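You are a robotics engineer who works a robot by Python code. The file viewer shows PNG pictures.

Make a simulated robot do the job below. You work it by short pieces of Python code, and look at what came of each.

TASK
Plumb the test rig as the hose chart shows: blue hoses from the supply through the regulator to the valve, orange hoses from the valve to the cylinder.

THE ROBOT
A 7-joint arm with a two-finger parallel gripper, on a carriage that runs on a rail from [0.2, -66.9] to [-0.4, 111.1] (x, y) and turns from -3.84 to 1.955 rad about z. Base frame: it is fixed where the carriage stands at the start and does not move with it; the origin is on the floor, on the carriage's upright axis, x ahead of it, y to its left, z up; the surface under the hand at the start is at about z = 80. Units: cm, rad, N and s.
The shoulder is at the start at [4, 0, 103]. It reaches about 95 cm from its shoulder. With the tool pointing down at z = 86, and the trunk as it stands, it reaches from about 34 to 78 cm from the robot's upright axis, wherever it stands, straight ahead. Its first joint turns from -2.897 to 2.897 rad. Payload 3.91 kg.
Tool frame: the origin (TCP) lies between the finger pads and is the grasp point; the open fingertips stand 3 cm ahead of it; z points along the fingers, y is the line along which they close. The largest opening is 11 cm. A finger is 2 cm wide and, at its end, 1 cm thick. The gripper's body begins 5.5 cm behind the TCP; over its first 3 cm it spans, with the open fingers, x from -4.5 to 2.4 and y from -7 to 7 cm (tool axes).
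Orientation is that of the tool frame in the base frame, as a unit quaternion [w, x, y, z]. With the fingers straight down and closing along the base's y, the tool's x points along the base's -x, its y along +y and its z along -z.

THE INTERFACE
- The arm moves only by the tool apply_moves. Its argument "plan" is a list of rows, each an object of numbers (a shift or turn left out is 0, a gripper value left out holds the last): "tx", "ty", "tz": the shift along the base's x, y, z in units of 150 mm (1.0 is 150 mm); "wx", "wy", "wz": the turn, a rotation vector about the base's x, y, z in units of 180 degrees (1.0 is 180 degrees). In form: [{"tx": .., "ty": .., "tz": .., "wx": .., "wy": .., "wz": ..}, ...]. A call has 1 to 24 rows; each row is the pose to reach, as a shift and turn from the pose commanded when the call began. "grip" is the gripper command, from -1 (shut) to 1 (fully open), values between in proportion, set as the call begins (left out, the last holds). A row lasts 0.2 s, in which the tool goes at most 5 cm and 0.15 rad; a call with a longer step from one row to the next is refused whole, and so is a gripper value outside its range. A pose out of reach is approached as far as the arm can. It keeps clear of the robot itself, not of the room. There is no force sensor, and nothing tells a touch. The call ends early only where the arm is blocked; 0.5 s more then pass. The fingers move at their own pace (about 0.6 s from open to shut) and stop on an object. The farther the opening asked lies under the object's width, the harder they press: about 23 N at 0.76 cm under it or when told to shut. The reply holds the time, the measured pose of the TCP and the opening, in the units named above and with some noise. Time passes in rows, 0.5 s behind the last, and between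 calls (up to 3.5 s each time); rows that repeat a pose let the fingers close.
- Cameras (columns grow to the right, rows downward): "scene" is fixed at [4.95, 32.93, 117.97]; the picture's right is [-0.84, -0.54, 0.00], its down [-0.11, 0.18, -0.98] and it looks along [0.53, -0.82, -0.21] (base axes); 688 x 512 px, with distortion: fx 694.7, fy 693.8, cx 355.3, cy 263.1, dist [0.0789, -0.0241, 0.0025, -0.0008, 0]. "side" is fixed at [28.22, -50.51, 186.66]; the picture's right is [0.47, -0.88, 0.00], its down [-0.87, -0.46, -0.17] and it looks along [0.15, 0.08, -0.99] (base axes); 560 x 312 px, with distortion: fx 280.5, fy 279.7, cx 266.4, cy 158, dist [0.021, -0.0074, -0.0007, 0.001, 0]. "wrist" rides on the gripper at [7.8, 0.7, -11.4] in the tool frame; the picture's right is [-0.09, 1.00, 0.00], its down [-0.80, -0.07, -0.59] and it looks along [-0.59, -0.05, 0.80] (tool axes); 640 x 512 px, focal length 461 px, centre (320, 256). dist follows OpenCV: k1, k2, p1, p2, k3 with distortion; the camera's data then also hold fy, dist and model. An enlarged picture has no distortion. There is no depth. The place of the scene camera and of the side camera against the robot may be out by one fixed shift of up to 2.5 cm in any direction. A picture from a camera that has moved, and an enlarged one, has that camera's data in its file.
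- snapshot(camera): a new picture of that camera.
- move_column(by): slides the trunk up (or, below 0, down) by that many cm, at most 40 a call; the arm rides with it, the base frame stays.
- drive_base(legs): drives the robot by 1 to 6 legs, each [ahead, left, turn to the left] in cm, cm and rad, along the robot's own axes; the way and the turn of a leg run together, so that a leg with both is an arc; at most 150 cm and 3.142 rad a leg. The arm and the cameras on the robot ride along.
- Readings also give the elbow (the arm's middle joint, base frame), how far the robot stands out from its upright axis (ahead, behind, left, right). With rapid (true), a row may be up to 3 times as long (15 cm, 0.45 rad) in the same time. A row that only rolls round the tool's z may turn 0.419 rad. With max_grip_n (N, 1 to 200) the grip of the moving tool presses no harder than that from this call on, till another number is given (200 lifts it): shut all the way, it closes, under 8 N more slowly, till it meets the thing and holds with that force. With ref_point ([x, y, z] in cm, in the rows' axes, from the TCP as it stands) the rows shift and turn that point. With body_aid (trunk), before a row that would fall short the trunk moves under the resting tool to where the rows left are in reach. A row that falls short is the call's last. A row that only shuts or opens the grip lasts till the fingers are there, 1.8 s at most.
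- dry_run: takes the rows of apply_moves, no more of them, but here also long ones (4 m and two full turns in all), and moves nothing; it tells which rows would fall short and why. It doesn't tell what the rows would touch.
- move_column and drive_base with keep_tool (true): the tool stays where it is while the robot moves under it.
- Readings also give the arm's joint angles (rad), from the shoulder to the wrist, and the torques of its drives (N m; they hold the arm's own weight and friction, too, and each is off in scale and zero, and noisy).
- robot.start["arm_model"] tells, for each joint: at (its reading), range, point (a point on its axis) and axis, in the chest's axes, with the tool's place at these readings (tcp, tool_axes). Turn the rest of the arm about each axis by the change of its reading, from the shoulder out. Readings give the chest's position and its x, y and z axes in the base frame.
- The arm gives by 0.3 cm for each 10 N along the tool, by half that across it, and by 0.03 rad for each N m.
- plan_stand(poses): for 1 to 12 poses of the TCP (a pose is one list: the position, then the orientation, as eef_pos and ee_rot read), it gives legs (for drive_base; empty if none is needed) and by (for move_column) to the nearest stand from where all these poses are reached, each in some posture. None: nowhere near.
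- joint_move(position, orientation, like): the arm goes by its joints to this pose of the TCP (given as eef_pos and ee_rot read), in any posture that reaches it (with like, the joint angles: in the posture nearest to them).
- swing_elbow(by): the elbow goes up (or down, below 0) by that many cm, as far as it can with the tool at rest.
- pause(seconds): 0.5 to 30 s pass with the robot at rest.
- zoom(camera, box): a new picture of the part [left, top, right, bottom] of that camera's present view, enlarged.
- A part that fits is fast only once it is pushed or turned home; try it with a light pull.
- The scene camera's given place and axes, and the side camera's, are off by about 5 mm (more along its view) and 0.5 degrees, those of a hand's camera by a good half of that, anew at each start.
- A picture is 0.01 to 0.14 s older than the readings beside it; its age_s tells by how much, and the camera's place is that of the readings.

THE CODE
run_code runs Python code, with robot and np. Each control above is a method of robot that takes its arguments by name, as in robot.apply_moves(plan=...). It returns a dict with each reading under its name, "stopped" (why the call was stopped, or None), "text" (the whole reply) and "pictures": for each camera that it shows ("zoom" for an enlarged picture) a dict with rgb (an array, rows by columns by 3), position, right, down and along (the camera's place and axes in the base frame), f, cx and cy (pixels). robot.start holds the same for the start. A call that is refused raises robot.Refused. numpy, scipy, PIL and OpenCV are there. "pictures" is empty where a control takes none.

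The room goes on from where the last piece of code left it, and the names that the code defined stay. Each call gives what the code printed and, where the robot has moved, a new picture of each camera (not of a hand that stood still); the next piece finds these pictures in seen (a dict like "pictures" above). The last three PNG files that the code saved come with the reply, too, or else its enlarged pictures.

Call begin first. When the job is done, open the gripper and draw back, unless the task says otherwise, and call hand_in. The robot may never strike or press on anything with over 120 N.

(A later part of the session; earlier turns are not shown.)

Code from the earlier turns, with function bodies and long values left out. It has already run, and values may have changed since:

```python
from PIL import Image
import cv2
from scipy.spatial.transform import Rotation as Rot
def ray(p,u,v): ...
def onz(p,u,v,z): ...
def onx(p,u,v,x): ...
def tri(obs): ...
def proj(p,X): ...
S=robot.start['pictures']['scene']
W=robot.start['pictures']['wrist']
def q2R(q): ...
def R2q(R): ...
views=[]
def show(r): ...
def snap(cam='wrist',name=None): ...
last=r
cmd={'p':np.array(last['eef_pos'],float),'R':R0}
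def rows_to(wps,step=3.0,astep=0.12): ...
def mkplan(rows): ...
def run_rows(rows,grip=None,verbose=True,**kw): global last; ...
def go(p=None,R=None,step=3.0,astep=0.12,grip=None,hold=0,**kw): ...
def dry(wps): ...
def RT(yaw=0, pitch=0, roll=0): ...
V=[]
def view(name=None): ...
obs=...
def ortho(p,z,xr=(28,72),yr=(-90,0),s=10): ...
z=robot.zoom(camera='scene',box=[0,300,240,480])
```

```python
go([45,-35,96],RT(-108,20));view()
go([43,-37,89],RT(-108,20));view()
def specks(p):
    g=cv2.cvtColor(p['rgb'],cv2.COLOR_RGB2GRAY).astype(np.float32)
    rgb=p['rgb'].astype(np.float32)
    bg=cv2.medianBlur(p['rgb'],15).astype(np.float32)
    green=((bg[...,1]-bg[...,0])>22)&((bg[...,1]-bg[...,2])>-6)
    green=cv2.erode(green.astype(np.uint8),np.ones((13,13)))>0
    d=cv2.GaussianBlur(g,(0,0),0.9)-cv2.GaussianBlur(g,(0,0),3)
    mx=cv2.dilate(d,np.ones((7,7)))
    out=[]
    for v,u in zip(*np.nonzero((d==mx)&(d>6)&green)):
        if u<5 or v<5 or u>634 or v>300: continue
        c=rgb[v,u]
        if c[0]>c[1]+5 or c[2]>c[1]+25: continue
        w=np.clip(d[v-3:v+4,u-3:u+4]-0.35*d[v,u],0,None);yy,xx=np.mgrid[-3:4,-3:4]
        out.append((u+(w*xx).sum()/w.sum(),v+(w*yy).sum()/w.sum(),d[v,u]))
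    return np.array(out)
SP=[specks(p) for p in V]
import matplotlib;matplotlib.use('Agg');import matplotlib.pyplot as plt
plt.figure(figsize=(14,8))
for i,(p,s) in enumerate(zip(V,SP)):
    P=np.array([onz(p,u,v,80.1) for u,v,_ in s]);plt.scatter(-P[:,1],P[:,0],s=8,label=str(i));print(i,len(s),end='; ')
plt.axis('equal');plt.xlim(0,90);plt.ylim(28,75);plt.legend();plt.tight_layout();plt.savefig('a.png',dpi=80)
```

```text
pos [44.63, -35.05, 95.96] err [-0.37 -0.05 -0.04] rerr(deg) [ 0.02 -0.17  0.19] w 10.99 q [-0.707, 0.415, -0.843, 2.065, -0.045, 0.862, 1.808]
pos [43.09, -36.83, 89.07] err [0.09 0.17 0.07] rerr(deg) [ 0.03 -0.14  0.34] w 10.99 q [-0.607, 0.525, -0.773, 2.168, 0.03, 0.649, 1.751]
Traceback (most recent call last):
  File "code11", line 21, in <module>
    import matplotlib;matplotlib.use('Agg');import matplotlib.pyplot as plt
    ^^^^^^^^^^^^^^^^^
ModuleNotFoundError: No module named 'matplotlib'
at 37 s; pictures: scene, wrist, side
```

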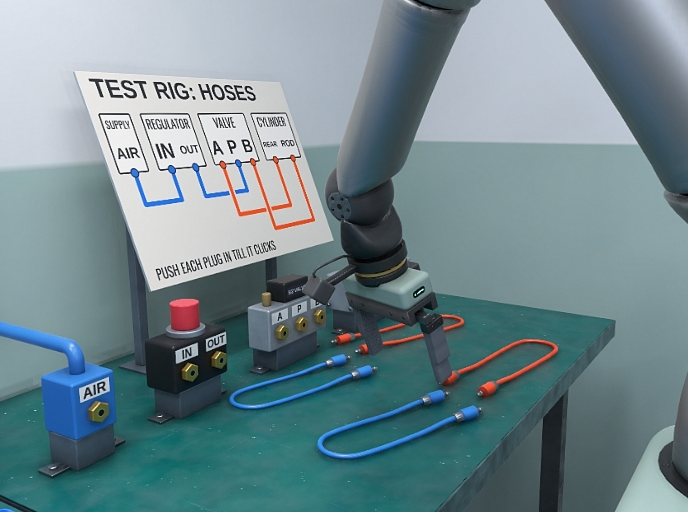

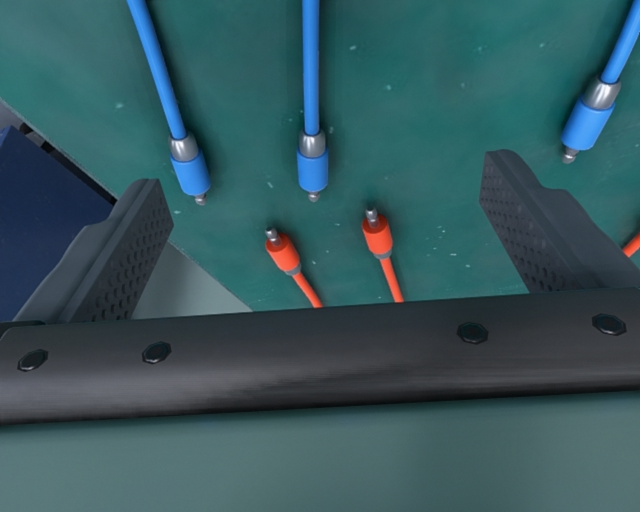

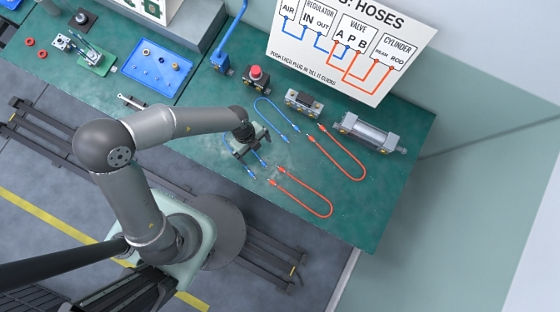

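```python
def plot_specks(PP,name):
    s=16;im=np.full((47*s,90*s,3),255,np.uint8)
    rng=np.random.default_rng(1)
    for i,P in enumerate(PP):
        col=tuple(int(c) for c in rng.integers(0,220,3))
        for x,y,_ in P: cv2.circle(im,(int(-y*s),int((75-x)*s)),2,col,-1)
    Image.fromarray(im).save(name)
PP=[np.array([onz(p,u,v,80.1) for u,v,_ in s]) for p,s in zip(V,SP)]
print([len(s) for s in SP])
plot_specks(PP,'a.png')
# camera in tool frame as given
for p in V[::3]:
    Rt=q2R(p['rot']);Rc=np.stack([p['right'],p['down'],p['along']],1)
    print(Rt.inv().apply(p['position']-p['eef']),np.degrees((Rt.inv()*Rot.from_matrix(Rc)).as_rotvec()))
```

```text
[47, 23, 30, 19, 23, 51, 75, 40, 33, 30, 38, 36, 37, 22]
[  7.86   0.83 -11.43] [-27.55 -30.13  91.51]
[  7.86   0.76 -11.41] [-27.67 -30.21  91.5 ]
[  7.83   0.95 -11.34] [-27.63 -30.02  91.55]
[  7.68   0.66 -11.63] [-27.57 -29.94  91.6 ]
[  8.01   0.74 -11.32] [-27.68 -30.21  91.37]
at 37 s; pictures: a.png
```

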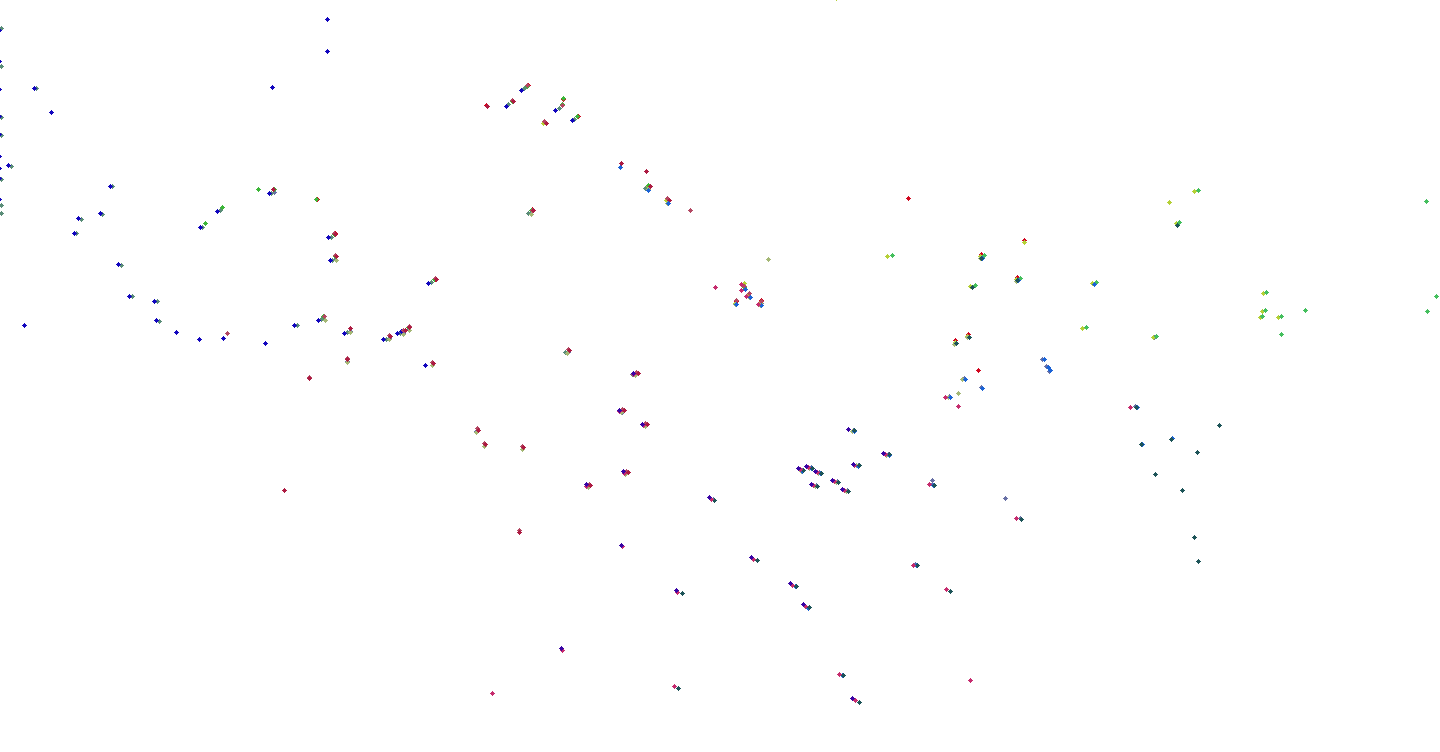

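```python
from scipy.optimize import least_squares
from scipy.cluster.hierarchy import fclusterdata
def make_tracks(PP,SP,th=0.42):
    al=[(i,j,P[j]) for i,P in enumerate(PP) for j in range(len(P)) if -88<P[j][1]<-2 and 31<P[j][0]<72]
    lab=fclusterdata(np.array([a[2][:2] for a in al]),th,'distance',method='single')
    tr=[]
    for l in set(lab):
        m=[al[k] for k in np.nonzero(lab==l)[0]]
        vs=[a[0] for a in m]
        if len(m)>=2 and len(set(vs))==len(vs): tr.append([(a[0],*SP[a[0]][a[1]][:2]) for a in m])
    return tr
tracks=make_tracks(PP,SP);print(len(tracks),sum(map(len,tracks)))
def camR(p): return Rot.from_matrix(np.stack([p['right'],p['down'],p['along']],1))
pobs={k:o for k,o in obs.items() if k in 'IN OUT A P B REAR ROD'.split()}
def BA(V,tracks,pobs,mode='cam',sp=0.1,sr=0.15):
    n=len(V)
    Rtc0=Rot.from_rotvec(np.radians([-27.62,-30.1,91.5]));ttc0=np.array([7.85,0.78,-11.42])
    if mode=='cam': base=[(camR(p)*Rtc0.inv(),p['position']-(camR(p)*Rtc0.inv()).apply(ttc0)) for p in V]
    elif mode=='eef': base=[(q2R(p['rot']),p['eef']) for p in V]
    else: base=[(p['cmd'][1],p['cmd'][0]) for p in V]
    T0=np.array([np.mean([onz(V[i],u,v,80.1)[:2] for i,u,v in t],0) for t in tracks])
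    Q0=np.array([tri([(V[i],u,v) for i,u,v in o])[0] for o in pobs.values()])
    ob=np.array([(k,i,u,v) for k,t in enumerate(list(tracks)+list(pobs.values())) for i,u,v in t])
    ki,vi=ob[:,0].astype(int),ob[:,1].astype(int)
    BR=Rot.concatenate([b[0] for b in base]);BP=np.array([b[1] for b in base])
    def unpack(x):
        he=x[:6];zt=x[6];dv=x[7:7+6*n].reshape(n,6);T=x[7+6*n:7+6*n+T0.size].reshape(-1,2);Q=x[7+6*n+T0.size:].reshape(-1,3)
        Rt=Rot.from_rotvec(np.radians(dv[:,3:]))*BR;Pt=BP+dv[:,:3]
        Rc=Rt*(Rot.from_rotvec(np.radians(he[3:]))*Rtc0);Pc=Pt+Rt.apply(ttc0+he[:3])
        return he,zt,dv,T,Q,Rc,Pc
    def res(x):
        he,zt,dv,T,Q,Rc,Pc=unpack(x)
        X=np.vstack([np.c_[T,np.full(len(T),zt)],Q])
        c=Rc[vi].inv().apply(X[ki]-Pc[vi])
        e=np.c_[320+461.4*c[:,0]/c[:,2]-ob[:,2]-0.5,256+461.4*c[:,1]/c[:,2]-ob[:,3]-0.5]/0.4
        e=e/np.sqrt(np.sqrt(1+(e**2).sum(1,keepdims=True)/4))
        return np.r_[e.ravel(),(dv[:,:3]/sp).ravel(),(dv[:,3:]/sr).ravel(),he[:3]/0.3,he[3:]/0.3]
    x0=np.r_[np.zeros(6),80.1,np.zeros(6*n),T0.ravel(),Q0.ravel()]
    s=least_squares(res,x0,max_nfev=30)
    he,zt,dv,T,Q,Rc,Pc=unpack(s.x)
    print(mode,'cost',round(s.cost,1),'he',he,'zt',round(zt,2),'dv rms',np.sqrt((dv**2).mean(0)),'px rms',np.sqrt((s.fun[:2*len(ob)]**2).mean())*0.4)
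    return dict(he=he,zt=zt,dv=dv,T=T,Q=dict(zip(pobs,Q)),Rc=Rc,Pc=Pc,Rtc=Rot.from_rotvec(np.radians(he[3:]))*Rtc0,ttc=ttc0+he[:3])
B={}
for m in ['cam','eef','cmd']:
    B[m]=BA(V,tracks,pobs,m);print(B[m]['Q'])
print(B['cam']['dv']);print(B['eef']['dv'])
```

```text
86 334
cam cost 47.7 he [-0.05 -0.09 -0.16 -0.13  0.21 -0.07] zt 79.98 dv rms [0.06 0.06 0.05 0.05 0.05 0.05] px rms 0.12950373369363585
{'IN': array([ 63.8 , -21.58,  85.95]), 'OUT': array([ 63.88, -26.61,  85.85]), 'A': array([ 63.75, -39.5 ,  86.03]), 'P': array([ 63.63, -44.06,  86.1 ]), 'B': array([ 63.43, -48.69,  86.23]), 'REAR': array([ 63.82, -61.56,  86.07]), 'ROD': array([ 63.95, -77.65,  85.93])}
eef cost 48.0 he [-0.14 -0.19 -0.12 -0.12  0.17 -0.11] zt 80.04 dv rms [0.07 0.05 0.05 0.06 0.05 0.05] px rms 0.1302872578739245
{'IN': array([ 63.76, -21.73,  86.01]), 'OUT': array([ 63.85, -26.75,  85.9 ]), 'A': array([ 63.72, -39.62,  86.07]), 'P': array([ 63.59, -44.17,  86.14]), 'B': array([ 63.39, -48.8 ,  86.28]), 'REAR': array([ 63.77, -61.62,  86.12]), 'ROD': array([ 63.91, -77.64,  85.96])}
cmd cost 58.7 he [-0.09 -0.14  0.04 -0.03  0.29 -0.1 ] zt 79.95 dv rms [0.07 0.09 0.07 0.07 0.07 0.09] px rms 0.134215026834492
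{'IN': array([ 63.88, -21.89,  85.92]), 'OUT': array([ 63.95, -26.9 ,  85.82]), 'A': array([ 63.83, -39.77,  85.99]), 'P': array([ 63.71, -44.32,  86.05]), 'B': array([ 63.5 , -48.95,  86.2 ]), 'REAR': array([ 63.87, -61.8 ,  86.04]), 'ROD': array([ 63.99, -77.85,  85.89])}
[[ 0.01 -0.04  0.02 -0.04 -0.03  0.  ]
 [-0.11  0.    0.01 -0.    0.04 -0.  ]
 [ 0.08 -0.14 -0.07 -0.05 -0.   -0.03]
 [-0.02  0.01 -0.   -0.09  0.    0.05]
 [-0.06  0.05 -0.01 -0.03  0.08  0.06]
 [ 0.06 -0.03  0.02  0.09 -0.01 -0.12]
 [ 0.03 -0.07  0.07 -0.06 -0.04 -0.02]
 [ 0.02 -0.02  0.06  0.02 -0.05  0.04]
 [-0.13 -0.    0.01 -0.01  0.05 -0.  ]
 [-0.02  0.13 -0.08 -0.01 -0.02  0.01]
 [ 0.09  0.03 -0.02  0.1  -0.07 -0.06]
 [ 0.07  0.08 -0.08 -0.01 -0.05 -0.03]
 [ 0.01 -0.01  0.03 -0.02 -0.06  0.  ]
 [-0.04 -0.    0.05 -0.    0.05  0.11]]
[[-0.07 -0.06  0.03 -0.02  0.02 -0.02]
 [-0.09  0.06 -0.01  0.13  0.06  0.06]
 [-0.03 -0.05 -0.03  0.05  0.    0.02]
 [-0.02  0.04 -0.03 -0.04  0.01  0.03]
 [ 0.03  0.02 -0.   -0.02  0.05  0.03]
 [ 0.07 -0.13 -0.05  0.04  0.01 -0.03]
 [-0.02  0.04  0.01  0.05  0.05 -0.02]
 [ 0.07 -0.02  0.07 -0.01 -0.08 -0.12]
 [ 0.05  0.07  0.01 -0.03 -0.12  0.02]
 [-0.03  0.02  0.11 -0.09 -0.   -0.05]
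 [ 0.06 -0.   -0.   -0.11  0.01  0.04]
 [ 0.   -0.01  0.07 -0.04  0.01  0.03]
 [ 0.11 -0.01 -0.06  0.01 -0.01  0.06]
 [-0.13  0.03 -0.1   0.02  0.04  0.05]]
at 37 s; pictures: none, as the robot has not moved
```

```python
Rtc0=Rot.from_rotvec(np.radians([-27.62,-30.1,91.5]));ttc0=np.array([7.85,0.78,-11.42])
he=(B['cam']['he']+B['eef']['he'])/2
Rtc=Rot.from_rotvec(np.radians(he[3:]))*Rtc0;ttc=ttc0+he[:3]
def toolpose(p,r=None):
    Rt=camR(p)*Rtc0.inv();Pt=p['position']-Rt.apply(ttc0)
    if r is not None:
        Re=q2R(r['ee_rot']);Rt=Rot.from_rotvec((Re*Rt.inv()).as_rotvec()/2)*Rt;Pt=(Pt+np.array(r['eef_pos']))/2
    return Pt,Rt
def withpose(p,Pt,Rt):
    q=dict(p);M=(Rt*Rtc).as_matrix();q['position']=Pt+Rt.apply(ttc);q['right'],q['down'],q['along']=M[:,0],M[:,1],M[:,2];q['Pt']=Pt;q['Rt']=Rt
    return q
def intool(p): return withpose(p,np.zeros(3),Rot.identity())
def wz(box=None,name=None):
    p=robot.zoom(camera='wrist',box=[float(b) for b in box])['pictures']['zoom'] if box is not None else robot.snapshot(camera='wrist')['pictures']['wrist']
    p=withpose(p,*toolpose(p,last))
    if name: Image.fromarray(p['rgb']).save(name)
    return p
def sz(box,name=None,cam='scene'):
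    p=robot.zoom(camera=cam,box=[float(b) for b in box])['pictures']['zoom']
    if name: Image.fromarray(p['rgb']).save(name)
    return p
z1=wz([255,120,380,220],'a.png');print({a:b for a,b in z1.items() if a!='rgb'})
for i in range(3):
    p=robot.snapshot(camera='wrist')['pictures']['wrist'];print(p['position'],p['along']*100)
```

```text
{'position': array([ 47.  , -26.26,  97.22]), 'right': array([ 0.92, -0.38,  0.03]), 'down': array([-0.24, -0.51,  0.83]), 'along': array([-0.3 , -0.77, -0.56]), 'f': 2362.4, 'cx': 332.8, 'cy': 696.3, 'age_s': 0.05, 'Pt': array([ 42.99, -36.76,  88.99]), 'Rt': Rotation.from_matrix(array([[ 0.29,  0.95, -0.1 ],
                            [ 0.9 , -0.31, -0.32],
                            [-0.34,  0.  , -0.94]]))}
[ 47.06 -26.2   96.98] [-30.25 -77.44 -55.57]
[ 47.06 -26.2   96.98] [-30.25 -77.44 -55.57]
[ 47.06 -26.2   96.98] [-30.25 -77.44 -55.57]
at 37 s; pictures: a.png
```

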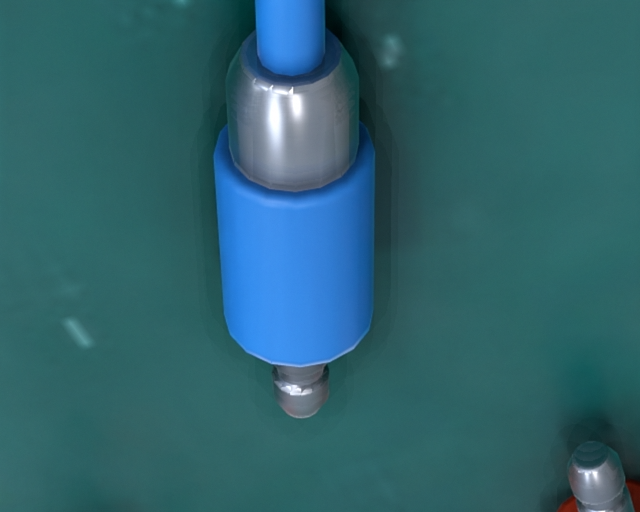

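```python
c0=onz(z1,296,225,80.8);print(c0)
go([43,-40,93],RT(-80,10))
go([41.5,-41,91],RT(-20,0))
p=wz();u,v=proj(p,c0);print(u,v)
z2=wz([u-62,v-50,u+63,v+50],'a.png')
```

```text
[ 40.99 -41.4   80.8 ]
pos [42.97, -39.68, 92.91] err [-0.03  0.32 -0.09] rerr(deg) [ 0.07 -0.09  0.03] w 10.99 q [-0.326, 0.309, -0.6, 2.199, 0.028, 0.611, 1.131]
pos [41.47, -40.79, 90.96] err [-0.03  0.21 -0.04] rerr(deg) [-0.02 -0.11 -0.04] w 10.99 q [0.098, 0.314, -0.255, 2.201, 0.133, 0.639, -0.098]
302.8310261701228 114.17538291395596
at 40 s; pictures: scene, wrist, side, a.png
```

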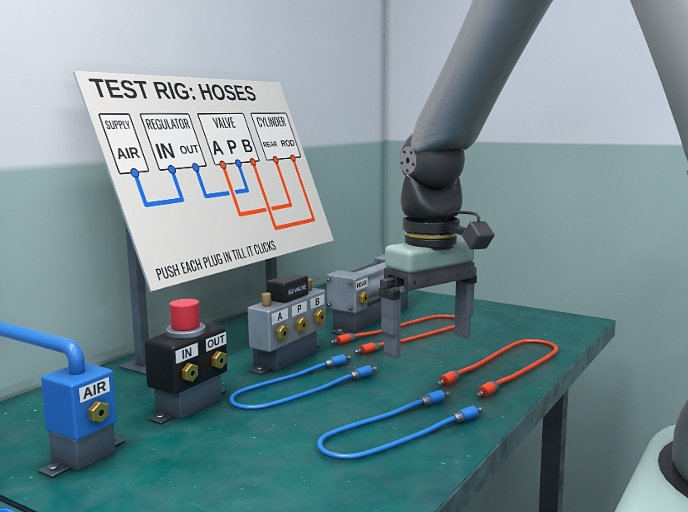

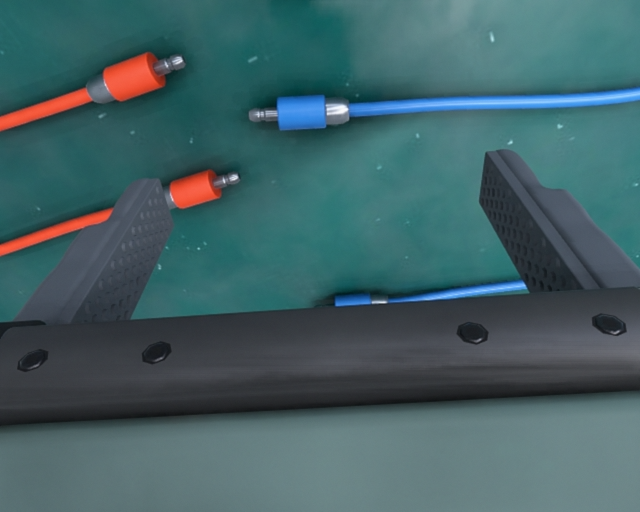

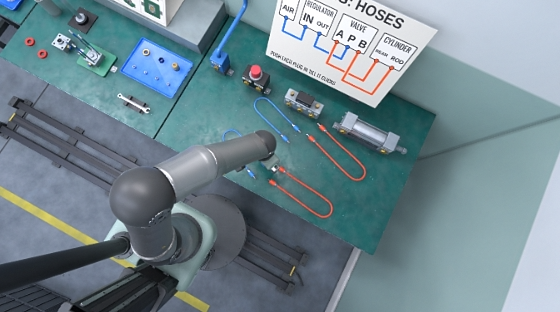

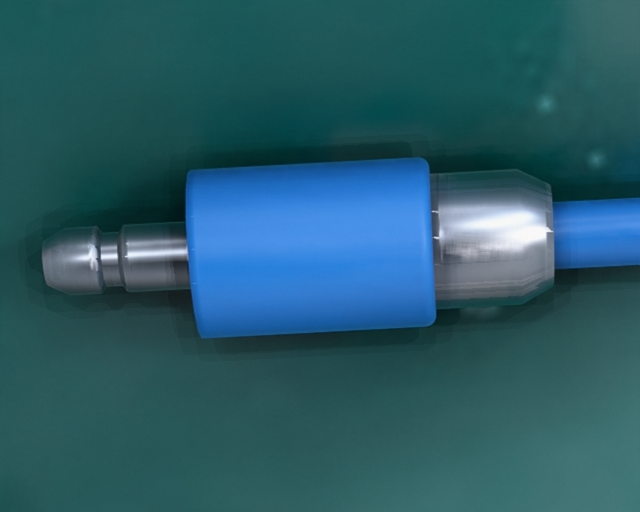

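```python
pts=dict(tip=(42,262),sf=(192,254),sb=(433,242),fb=(554,236))
P={k:onz(z2,*v,80.76) for k,v in pts.items()}
print(P,[np.linalg.norm(P[a]-P[b]).round(3) for a,b in [('tip','sf'),('sf','sb'),('sb','fb')]])
dep=(P['sf']-z2['position'])@z2['along'];print('depth',dep,'px/cm',z2['f']/dep)
def projN(p,X):
    c=(np.asarray(X)-p['position'])@np.stack([p['right'],p['down'],p['along']],1)
    return np.c_[p['cx']+p['f']*c[:,0]/c[:,2],p['cy']+p['f']*c[:,1]/c[:,2]]
def axis(yaw,pit): 
    y,t=np.radians(yaw),np.radians(pit);return np.array([np.cos(y)*np.cos(t),np.sin(y)*np.cos(t),np.sin(t)])
def circ(c,a,r,n=64):
    e1=np.cross(a,[0.01,0.02,1.]);e1/=np.linalg.norm(e1);e2=np.cross(a,e1);t=np.linspace(0,2*np.pi,n,endpoint=False)
    return c+r*(np.outer(np.cos(t),e1)+np.outer(np.sin(t),e2))
from scipy.spatial import ConvexHull
def hull(p,c,a,prof):
    uv=projN(p,np.vstack([circ(c+a*s,a,r) for s,r in prof]));return uv,ConvexHull(uv)
def sdist(h,q): return (q@h.equations[:,:2].T+h.equations[:,2]).max(1)
def colmask(rgb,col):
    x=cv2.GaussianBlur(rgb,(0,0),1.0).astype(np.float32)
    if col=='b': return (x[...,2]-x[...,1])/(x.sum(-1)+30)-0.075
    return (x[...,0]-x[...,1])/(x.sum(-1)+30)-0.16
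def contour(rgb,col):
    m=(colmask(rgb,col)>0).astype(np.uint8);m=cv2.morphologyEx(m,cv2.MORPH_OPEN,np.ones((5,5)))
    cs,_=cv2.findContours(m,cv2.RETR_EXTERNAL,cv2.CHAIN_APPROX_NONE)
    q=np.vstack([c[:,0,:] for c in cs if len(c)>60]).astype(float)+0.5
    H,Wd=rgb.shape[:2];return q[(q[:,0]>2)&(q[:,1]>2)&(q[:,0]<Wd-2)&(q[:,1]<H-2)]
def slv(r,L): return [(-L/2,r-0.05),(-L/2+0.05,r),(L/2-0.05,r),(L/2,r-0.05)]
def fit2(ps,col,x0):
    qs=[contour(p['rgb'],col)[::2] for p in ps]
    x=np.array(x0,float)
    for th in [25,12,6,3]:
        sel=[q[np.abs(sdist(hull(p,x[:3],axis(*x[3:5]),slv(*x[5:7]))[1],q))<th] for p,q in zip(ps,qs)]
        f=lambda x:np.concatenate([sdist(hull(p,x[:3],axis(*x[3:5]),slv(*x[5:7]))[1],q)+0.5 for p,q in zip(ps,sel)])
        s=least_squares(f,x,loss='soft_l1',diff_step=None,x_scale=[.1,.1,.1,1,1,.1,.1]);x=s.x
    print([len(q) for q in sel],np.sqrt((s.fun**2).mean()));return x
x=fit2([z1,z2],'b',[*((P['sf']+P['sb'])/2),-110,0,0.75,2.2]);print(x)
print(fit2([z2],'b',x));print(fit2([z1],'b',x))
```

```text
{'tip': array([ 39.97, -43.76,  80.76]), 'sf': array([ 40.49, -42.46,  80.76]), 'sb': array([ 41.34, -40.39,  80.76]), 'fb': array([ 41.76, -39.35,  80.76])} [np.float64(1.401), np.float64(2.239), np.float64(1.12)]
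depth 21.92876885784251 px/cm 107.73062616121842
[164, 358] 1.3076135111474119
[  40.96  -41.47   80.63 -112.77    3.48    0.77    2.25]
[402] 0.5090319766414915
[  39.91  -40.81   84.17 -112.27    1.      0.64    1.89]
[283] 0.6559544743765909
[-1311037.52 -3304501.36 -3570715.93     -112.         -1.41   165082.47
   498937.83]
at 40 s; pictures: none, as the robot has not moved
```

```python
sz([370,270,500,370],'a.png')
wz([440,130,600,260],'b.png');
```

```text
at 40 s; pictures: a.png, b.png
```

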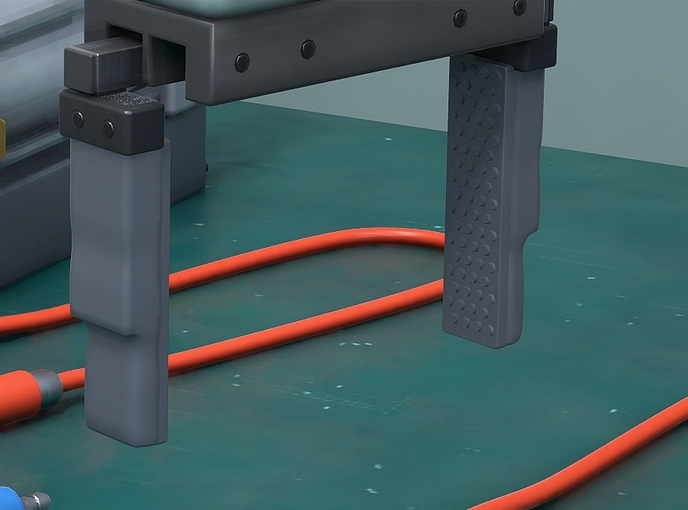

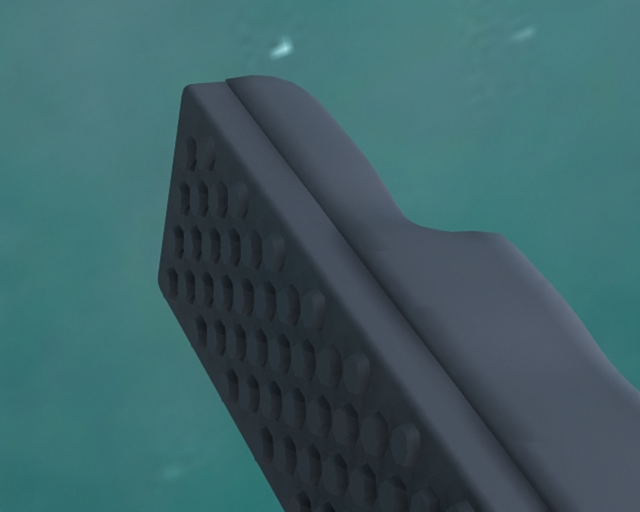

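```python
zr=intool(wz([440,130,600,260]));zl=intool(wz([70,150,230,280],'a.png'))
def ony(p,u,v,y):
    o,d=ray(p,u,v);return o+d*(y-o[1])/d[1]
print(ony(zr,184,84,5.5),ony(zr,157,288,5.5),ttc)
```

```text
[1.19 5.5  2.52] [-0.74  5.5   2.51] [  7.75   0.64 -11.56]
at 40 s; pictures: a.png
```

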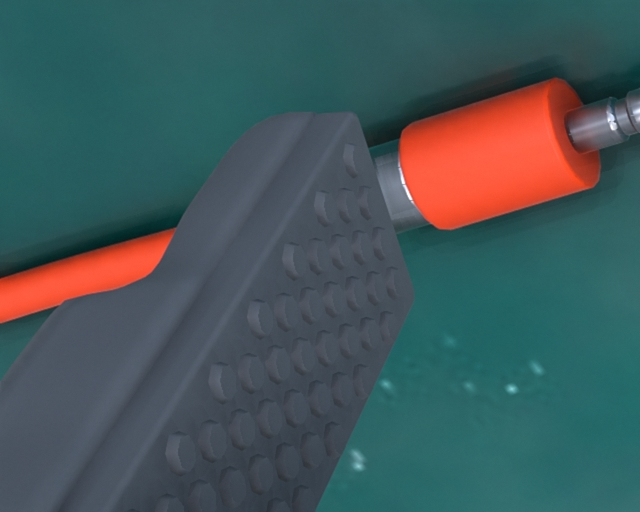

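```python
print(ony(zl,357,112,-5.5),ony(zl,414,299,-5.5))
for zt in (2.8,3.0):
    print([onz(p,u,v,zt) for p,u,v in [(zr,184,84),(zr,157,288),(zl,357,112),(zl,414,299)]])
```

```text
[ 0.97 -5.5   2.94] [-0.94 -5.5   2.86]
[array([1.06, 5.6 , 2.8 ]), array([-0.91,  5.6 ,  2.8 ]), array([ 1.03, -5.44,  2.8 ]), array([-0.9 , -5.47,  2.8 ])]
[array([0.97, 5.67, 3.  ]), array([-1.03,  5.67,  3.  ]), array([ 0.94, -5.53,  3.  ]), array([-1.02, -5.56,  3.  ])]
at 40 s; pictures: none, as the robot has not moved
```

```python
ttc=ttc+np.array([0,-0.06,0])
RS,LS=0.79,2.24
def gw(w): return w/11*2-1
LEAN=10
G_T=np.array([-0.15,0,2.47])   # sleeve centre in tool frame at the grasp
def grasp_pose(c,yaw,lean=LEAN,roll=0):
    R=RT(yaw,lean,roll);return np.array(c)-R.apply(G_T),R
PROF_STEM=[(LS/2,0.3),(LS/2+1.15,0.3),(LS/2+1.4,0.19)]
PROF_FER=[(-LS/2,0.63),(-LS/2-0.75,0.63),(-LS/2-1.1,0.47)]
def draw_plug(p,c,a,im=None):
    im=p['rgb'].copy() if im is None else im
    for prof in (slv(RS,LS),PROF_STEM,PROF_FER):
        uv,h=hull(p,c,a,prof);cv2.polylines(im,[np.round((uv[h.vertices]-0.5)*16).astype(np.int32)],True,(255,255,0),1,cv2.LINE_AA,4)
    return im
def fit_lying(p,col,c,yaw,z=80.79,free_pitch=False,name=None):
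    q=contour(p['rgb'],col)[::2];x=np.array([c[0],c[1],yaw,0.],float)
    H=lambda x:hull(p,np.array([x[0],x[1],z]),axis(x[2],x[3]),slv(RS,LS))[1]
    for th in [40,25,12,6,3]:
        sel=q[np.abs(sdist(H(x),q))<th]
        s=least_squares(lambda x:np.r_[sdist(H(x),sel)+0.5,x[3]*(0.2 if free_pitch else 30)],x,loss='soft_l1',x_scale=[.1,.1,1,1]);x=s.x
    c=np.array([x[0],x[1],z]);print('plug',c,'yaw,pitch',x[2:],'n',len(sel),'rms',np.sqrt((s.fun**2).mean()).round(2))
    if name: Image.fromarray(draw_plug(p,c,axis(*x[2:]))).save(name)
    return c,x[2]
def look_at(X,half=62,name=None):
    p=wz();u,v=proj(p,X);u=np.clip(u,half,640-half);v=np.clip(v,half*0.8,512-half*0.8)
    return wz([round(u-half),round(v-half*0.8),round(u+half),round(v+half*0.8)],name)
c,yaw=np.array([40.95,-41.45,80.79]),-112.3
gp,gR=grasp_pose(c,yaw)
go(gp+[0,0,8],gR,grip=gw(4))
go(gp+[0,0,2.5],gR,hold=1)
p=look_at(c);c,yaw=fit_lying(p,'b',c,yaw,name='a.png')
```

```text
pos [41.05, -40.78, 91.06] err [-0.12  0.14 -0.14] rerr(deg) [-0.   -0.35 -0.36] w 3.97 q [-0.401, 0.394, -0.733, 2.204, 0.145, 0.656, 1.557]
pos [40.93, -40.71, 85.66] err [-0.24  0.21 -0.04] rerr(deg) [ 0.02 -0.32 -0.01] w 3.97 q [-0.311, 0.511, -0.634, 2.234, 0.248, 0.515, 1.484]
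plug [ 40.8  -41.41  80.79] yaw,pitch [-114.11   -0.02] n 180 rms 1.6
at 44 s; pictures: scene, wrist, side, a.png
```

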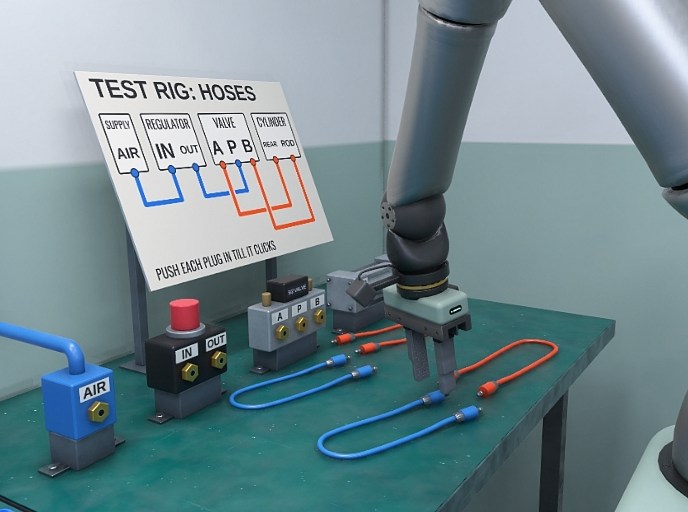

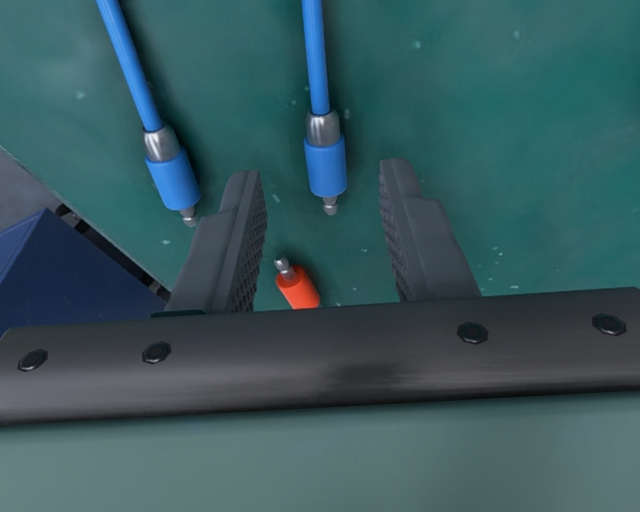

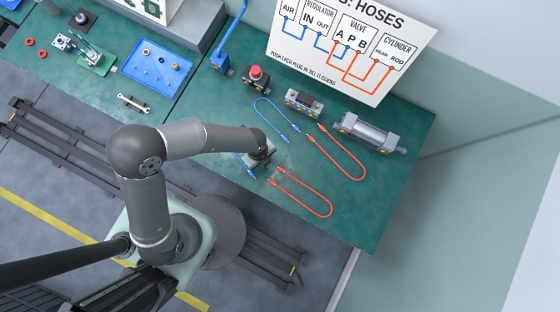

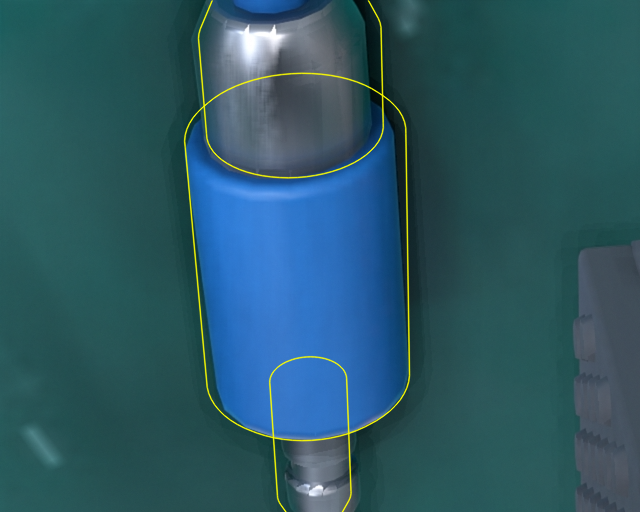

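```python
RS,LS=0.75,2.2
PROF_STEM=[(LS/2,0.3),(LS/2+1.15,0.3),(LS/2+1.4,0.19)]
PROF_FER=[(-LS/2,0.6),(-LS/2-0.75,0.6),(-LS/2-1.1,0.45)]
p=look_at(c,half=80);c,yaw=fit_lying(p,'b',c,-112.3,z=80.75,name='a.png')
fit_lying(p,'b',c,-112.3,z=80.75,free_pitch=True)
fit_lying(z2,'b',c,-112.3,z=80.75,name='b.png')
print('in tool',p['Rt'].inv().apply(c-p['Pt']))
```

```text
plug [ 40.76 -41.49  80.75] yaw,pitch [-112.06    0.01] n 296 rms 1.53
plug [ 40.77 -41.48  80.75] yaw,pitch [-111.99    4.43] n 303 rms 1.5
plug [ 40.93 -41.42  80.75] yaw,pitch [-111.24   -1.82] n 399 rms 3.04
in tool [0.08 0.21 4.95]
at 44 s; pictures: a.png, b.png
```

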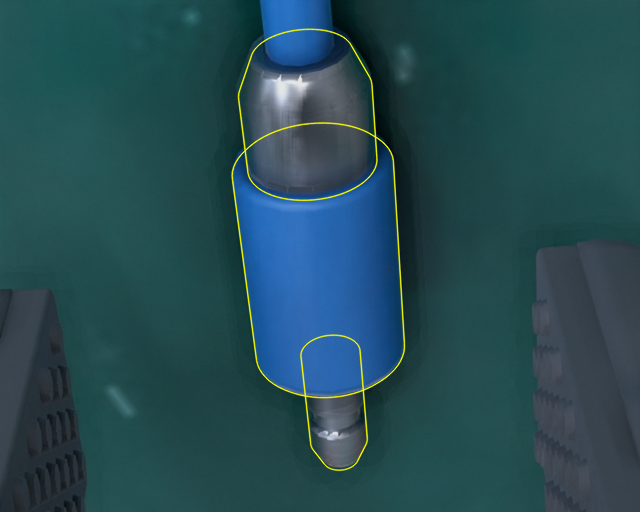

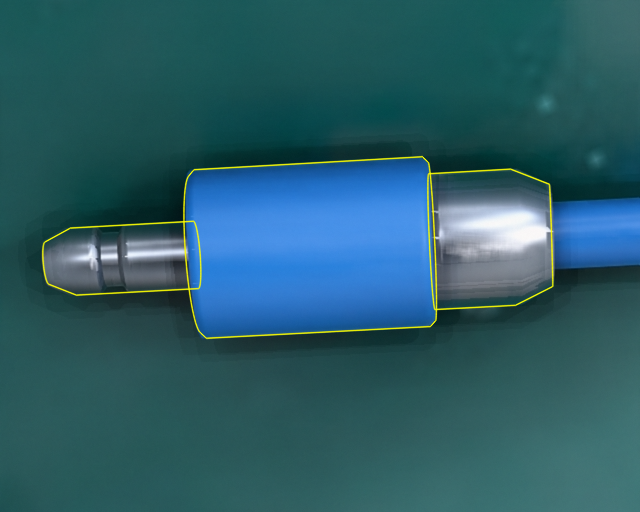

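```python
d=c-(p['Pt']+p['Rt'].apply(G_T));print(d)
d[2]=-2.5
go(cmd['p']+d*[1,1,0.5],step=1.5)
go(cmd['p']+[0,0,-1.25],step=0.7,hold=1)
sz([380,350,495,436],'a.png')
r=go(grip=-1,hold=3)
print(r['joint torques'])
pg=wz([245,130,405,258],'b.png')
```

```text
[ 0.12 -0.27 -2.48]
pos [40.95, -40.96, 84.31] err [-0.34  0.23 -0.14] rerr(deg) [ 0.1  -0.27 -0.11] w 3.97 q [-0.279, 0.545, -0.604, 2.229, 0.272, 0.487, 1.461]
pos [41.12, -41.09, 83.12] err [-0.17  0.1  -0.08] rerr(deg) [ 0.02 -0.32 -0.01] w 3.97 q [-0.258, 0.571, -0.579, 2.231, 0.293, 0.457, 1.449]
pos [41.12, -41.09, 83.11] err [-0.17  0.1  -0.09] rerr(deg) [ 0.02 -0.32 -0.01] w 1.34 q [-0.258, 0.571, -0.579, 2.231, 0.293, 0.457, 1.449]
[0.84, -14.73, -2.76, -4.35, -0.17, 0.0, -0.01]
at 47 s; pictures: scene, wrist, side, a.png, b.png
```

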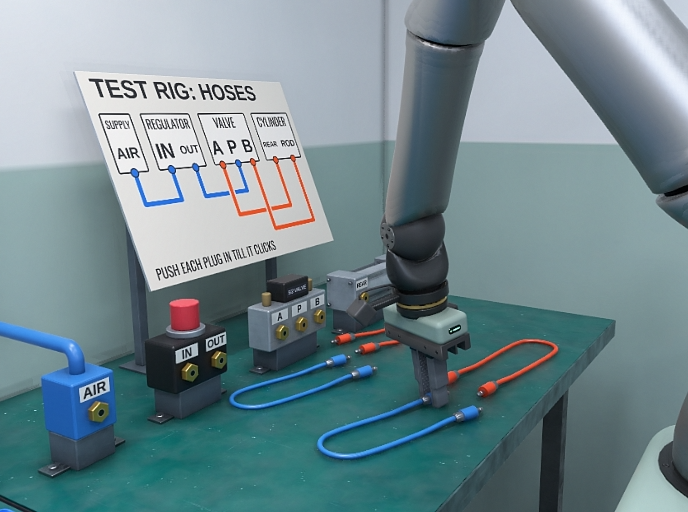

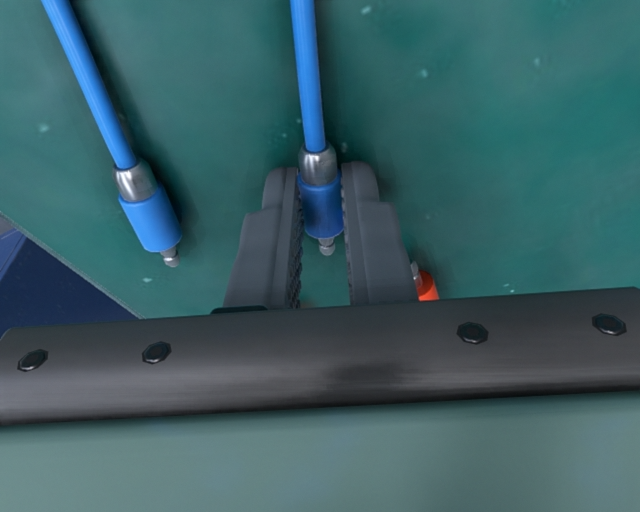

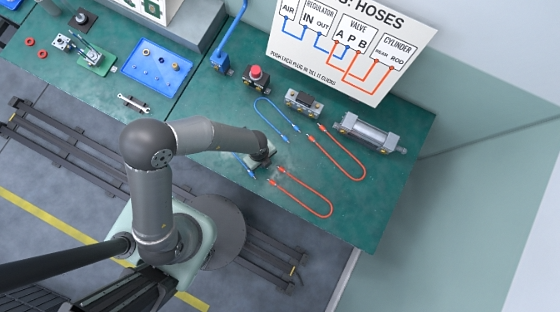

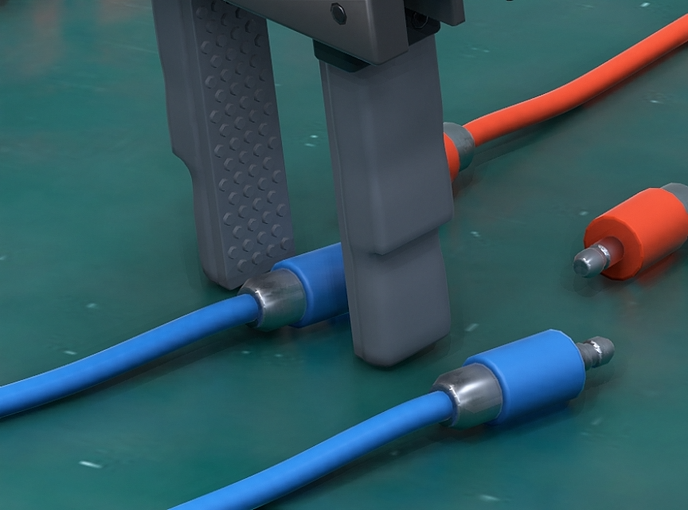

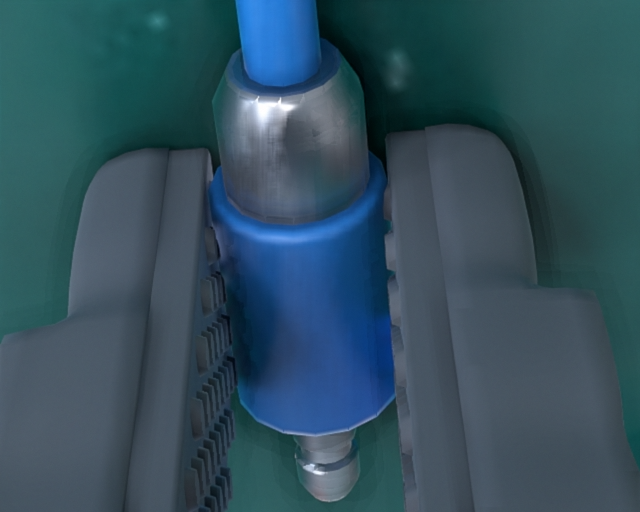

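```python
def plugpose(c,yaw,g=None,lean=None):
    R=RT(yaw,LEAN if lean is None else lean);return np.array(c,float)-R.apply(G_T if g is None else g),R
def path(wps,step=2.0,astep=0.1,**kw): return run_rows(rows_to(wps,step,astep),**kw)
path([(cmd['p']+[0,0,4],cmd['R']),plugpose([42,-40,87],-105),plugpose([46,-35,88],-72),plugpose([51,-25,88],-35)])
pg2=wz([245,130,405,258],'b.png')
```

```text
pos [50.4, -24.61, 90.2] err [-0.13  0.06 -0.21] rerr(deg) [ 0.29  0.04 -0.14] w 1.34 q [-0.367, 0.421, -0.279, 2.065, 0.002, 0.541, 0.728]
at 51 s; pictures: scene, wrist, side, b.png
```

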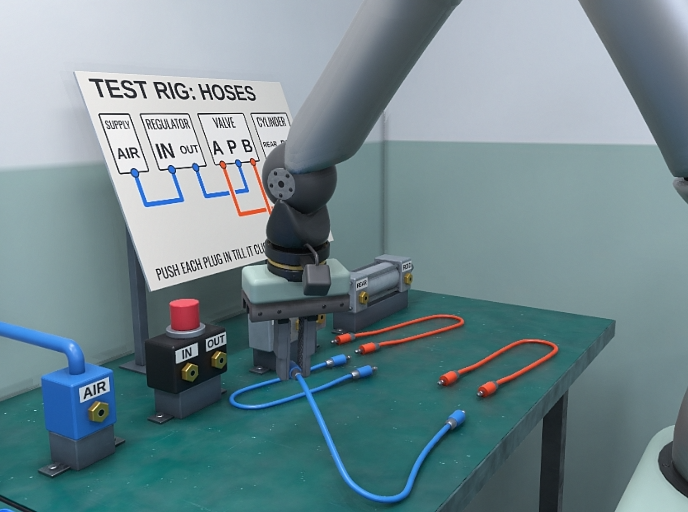

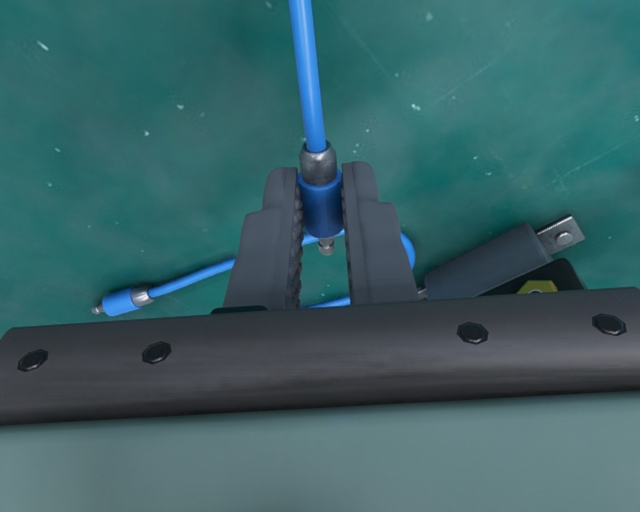

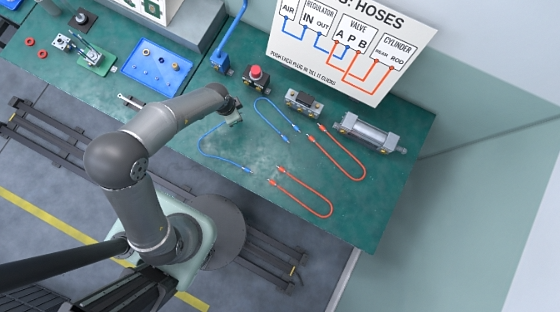

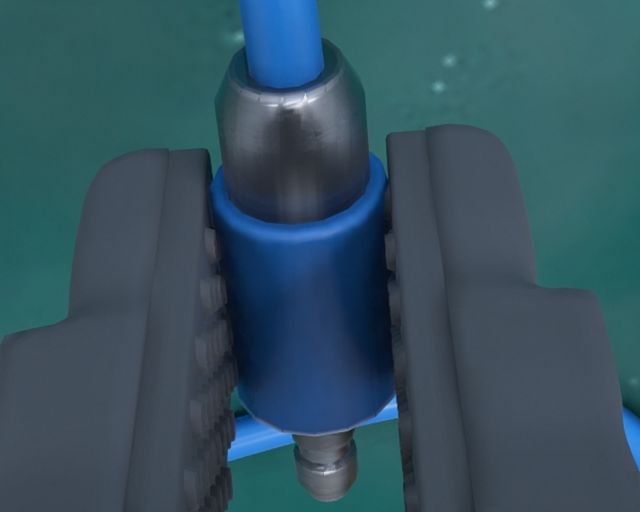

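```python
path([plugpose([55,-14,87.5],-8),plugpose([57,-8.6,86.3],0)])
go(*plugpose([59,-8.6,86],0),step=1,hold=1)
pa=wz([245,160,405,288],'a.png')
ps=sz([60,360,195,460],'b.png')
```

```text
pos [56.15, -8.59, 88.68] err [-0.27  0.01 -0.03] rerr(deg) [ 0.11 -0.1   0.01] w 1.34 q [-0.428, 0.604, -0.054, 1.772, -0.061, 0.602, 0.435]
pos [58.26, -8.49, 88.39] err [-0.16  0.11 -0.02] rerr(deg) [ 0.12 -0.1  -0.1 ] w 1.34 q [-0.408, 0.649, -0.049, 1.696, -0.056, 0.632, 0.417]
at 54 s; pictures: scene, wrist, side, a.png, b.png
```

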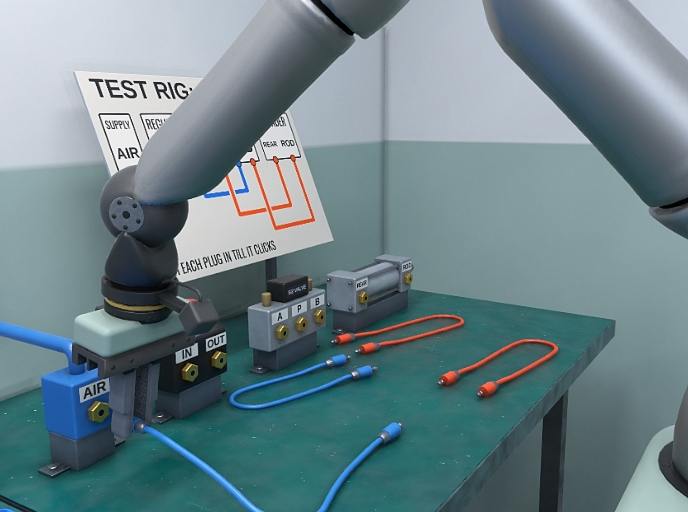

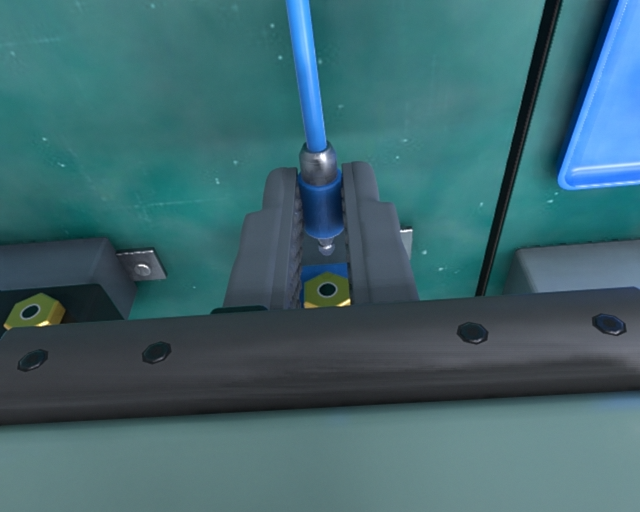

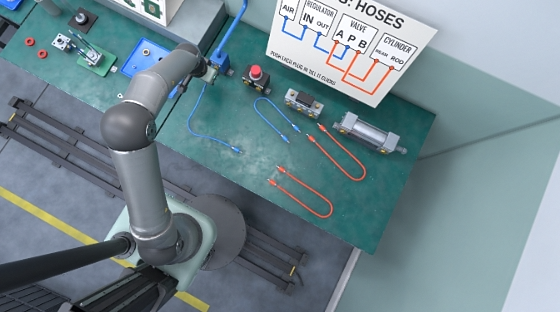

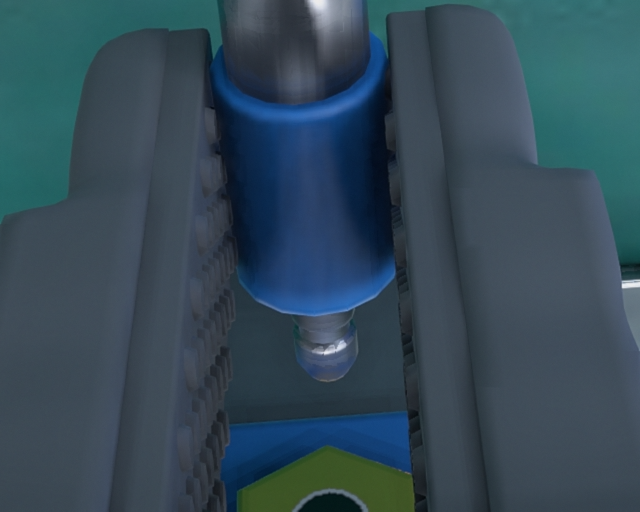

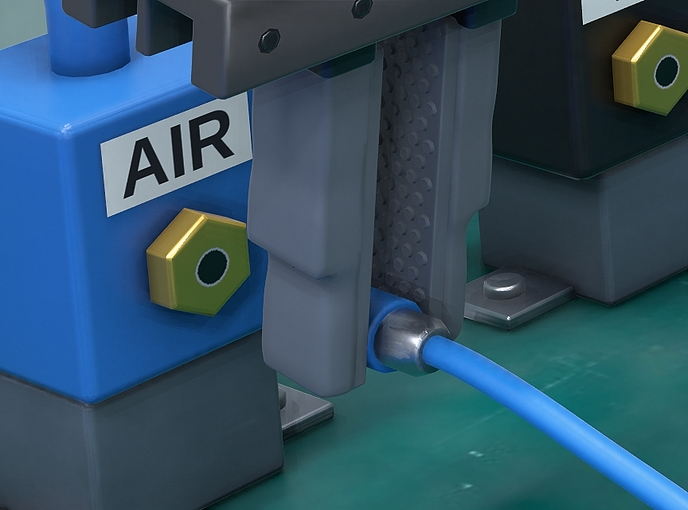

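```python
from scipy.ndimage import map_coordinates
def edge_search(img,uv,nrm,rad):
    t=np.arange(-rad,rad+0.01,0.5)
    X=uv[:,None,0]+nrm[:,None,0]*t-0.5;Y=uv[:,None,1]+nrm[:,None,1]*t-0.5
    g=0
    for k in range(3):
        pr=map_coordinates(img[...,k],[Y,X],order=1,mode='nearest');g=g+np.gradient(pr,axis=1)**2
    g=np.sqrt(g)*np.exp(-(t/(1.5*rad))**2)
    i=g.argmax(1);return t[i],g[np.arange(len(i)),i]
def plug_pts(p,c,a):
    # visible model edge points: (s,r,phi) ; phi=0 faces the camera
    v=p['position']-c;e1=v-(v@a)*a;dp=np.linalg.norm(e1);e1/=dp;e2=np.cross(a,e1)
    L=[]
    for ph in np.linspace(-55,55,23): L.append((LS/2-0.025,RS-0.015,ph,'arc'))
    for ph in np.linspace(-60,60,21): L.append((-LS/2,0.6,ph,'arc'))
    for ph in np.linspace(-60,60,21): L.append((LS/2+1.38,0.2,ph,'arc'))
    for sg in(-1,1):
        for s in np.linspace(LS/2+0.88,LS/2+1.12,6): L.append((s,0.3,sg*89,'line'))
        for s in np.linspace(-LS/2-0.7,-LS/2-0.1,12): L.append((s,0.595,sg*88,'line'))
    for ph in np.linspace(125,235,15): L.append((-LS/2-1.1,0.45,ph,'arc'))
    s=np.array([l[0] for l in L]);r=np.array([l[1] for l in L]);ph=np.radians([l[2] for l in L]);arc=np.array([l[3]=='arc' for l in L])
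    X=c+np.outer(s,a)+r[:,None]*(np.outer(np.cos(ph),e1)+np.outer(np.sin(ph),e2))
    T=np.where(arc[:,None],np.outer(-np.sin(ph),e1)+np.outer(np.cos(ph),e2),a)
    uv=projN(p,X);tt=projN(p,X+0.01*T)-uv;tt/=np.linalg.norm(tt,axis=1,keepdims=True)
    return uv,np.c_[-tt[:,1],tt[:,0]]
def ax_tool(al,be):  # plug axis in tool frame: al=lean (deg), be=sideways
    al,be=np.radians(al),np.radians(be);return np.array([-np.cos(al)*np.cos(be),np.sin(be),np.sin(al)*np.cos(be)])
def fit_hand(p,x0=None,name=None,sz_=0.06,sl=1.5,rads=(14,8,4,3)):
    q=intool(p);img=cv2.GaussianBlur(p['rgb'].astype(np.float32),(0,0),1.0)
    x0=np.r_[G_T,LEAN,0.] if x0 is None else np.array(x0,float);x=x0.copy()
    for rad in rads:
        uv,n=plug_pts(q,x[:3],ax_tool(*x[3:]));t,g=edge_search(img,uv,n,rad);tg=uv+n*t[:,None];w=np.clip(g/3,0.1,1)
        def f(x):
            u2,_=plug_pts(q,x[:3],ax_tool(*x[3:]));e=((u2-tg)*n).sum(1)*w
            e=e/np.sqrt(np.sqrt(1+e**2/1.0))
            return np.r_[e/3,(x[2]-x0[2])/sz_,(x[3]-x0[3])/sl]
        s=least_squares(f,x,x_scale=[.1,.1,.1,1,1]);x=s.x
    c,a=x[:3],ax_tool(*x[3:]);tip=c+a*(LS/2+1.4)
    print('in hand c',c,'lean,side',x[3:],'tip',tip,'med px',np.median(np.abs(t)))
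    if name:
        im=p['rgb'].copy()
        for k in tg: cv2.circle(im,tuple(np.round(k-0.5).astype(int)),1,(255,0,0),-1)
        for k in plug_pts(q,c,a)[0]: cv2.circle(im,tuple(np.round(k-0.5).astype(int)),1,(255,255,0),-1)
        Image.fromarray(im).save(name)
    return x
xh=fit_hand(pg,name='a.png');fit_hand(pg,sz_=5,sl=50);fit_hand(pg2,sz_=5,sl=50)
ph=wz([245,130,405,258]);xh=fit_hand(ph);fit_hand(ph,sz_=5,sl=50)
pp=wz([274,232,381,318],'b.png')
```

```text
in hand c [-0.13  0.    2.42] lean,side [9.19 0.25] tip [-2.6   0.01  2.82] med px 0.5
in hand c [-0.04  0.01  2.26] lean,side [9.76 0.23] tip [-2.5   0.02  2.69] med px 0.5
in hand c [-0.11  0.01  2.39] lean,side [ 9.25 -0.14] tip [-2.58  0.    2.79] med px 0.5
in hand c [-0.14  0.    2.43] lean,side [ 9.13 -0.24] tip [-2.6  -0.01  2.82] med px 0.5
in hand c [-0.06  0.01  2.3 ] lean,side [ 9.56 -0.28] tip [-2.53 -0.    2.72] med px 0.5
at 54 s; pictures: a.png, b.png
```

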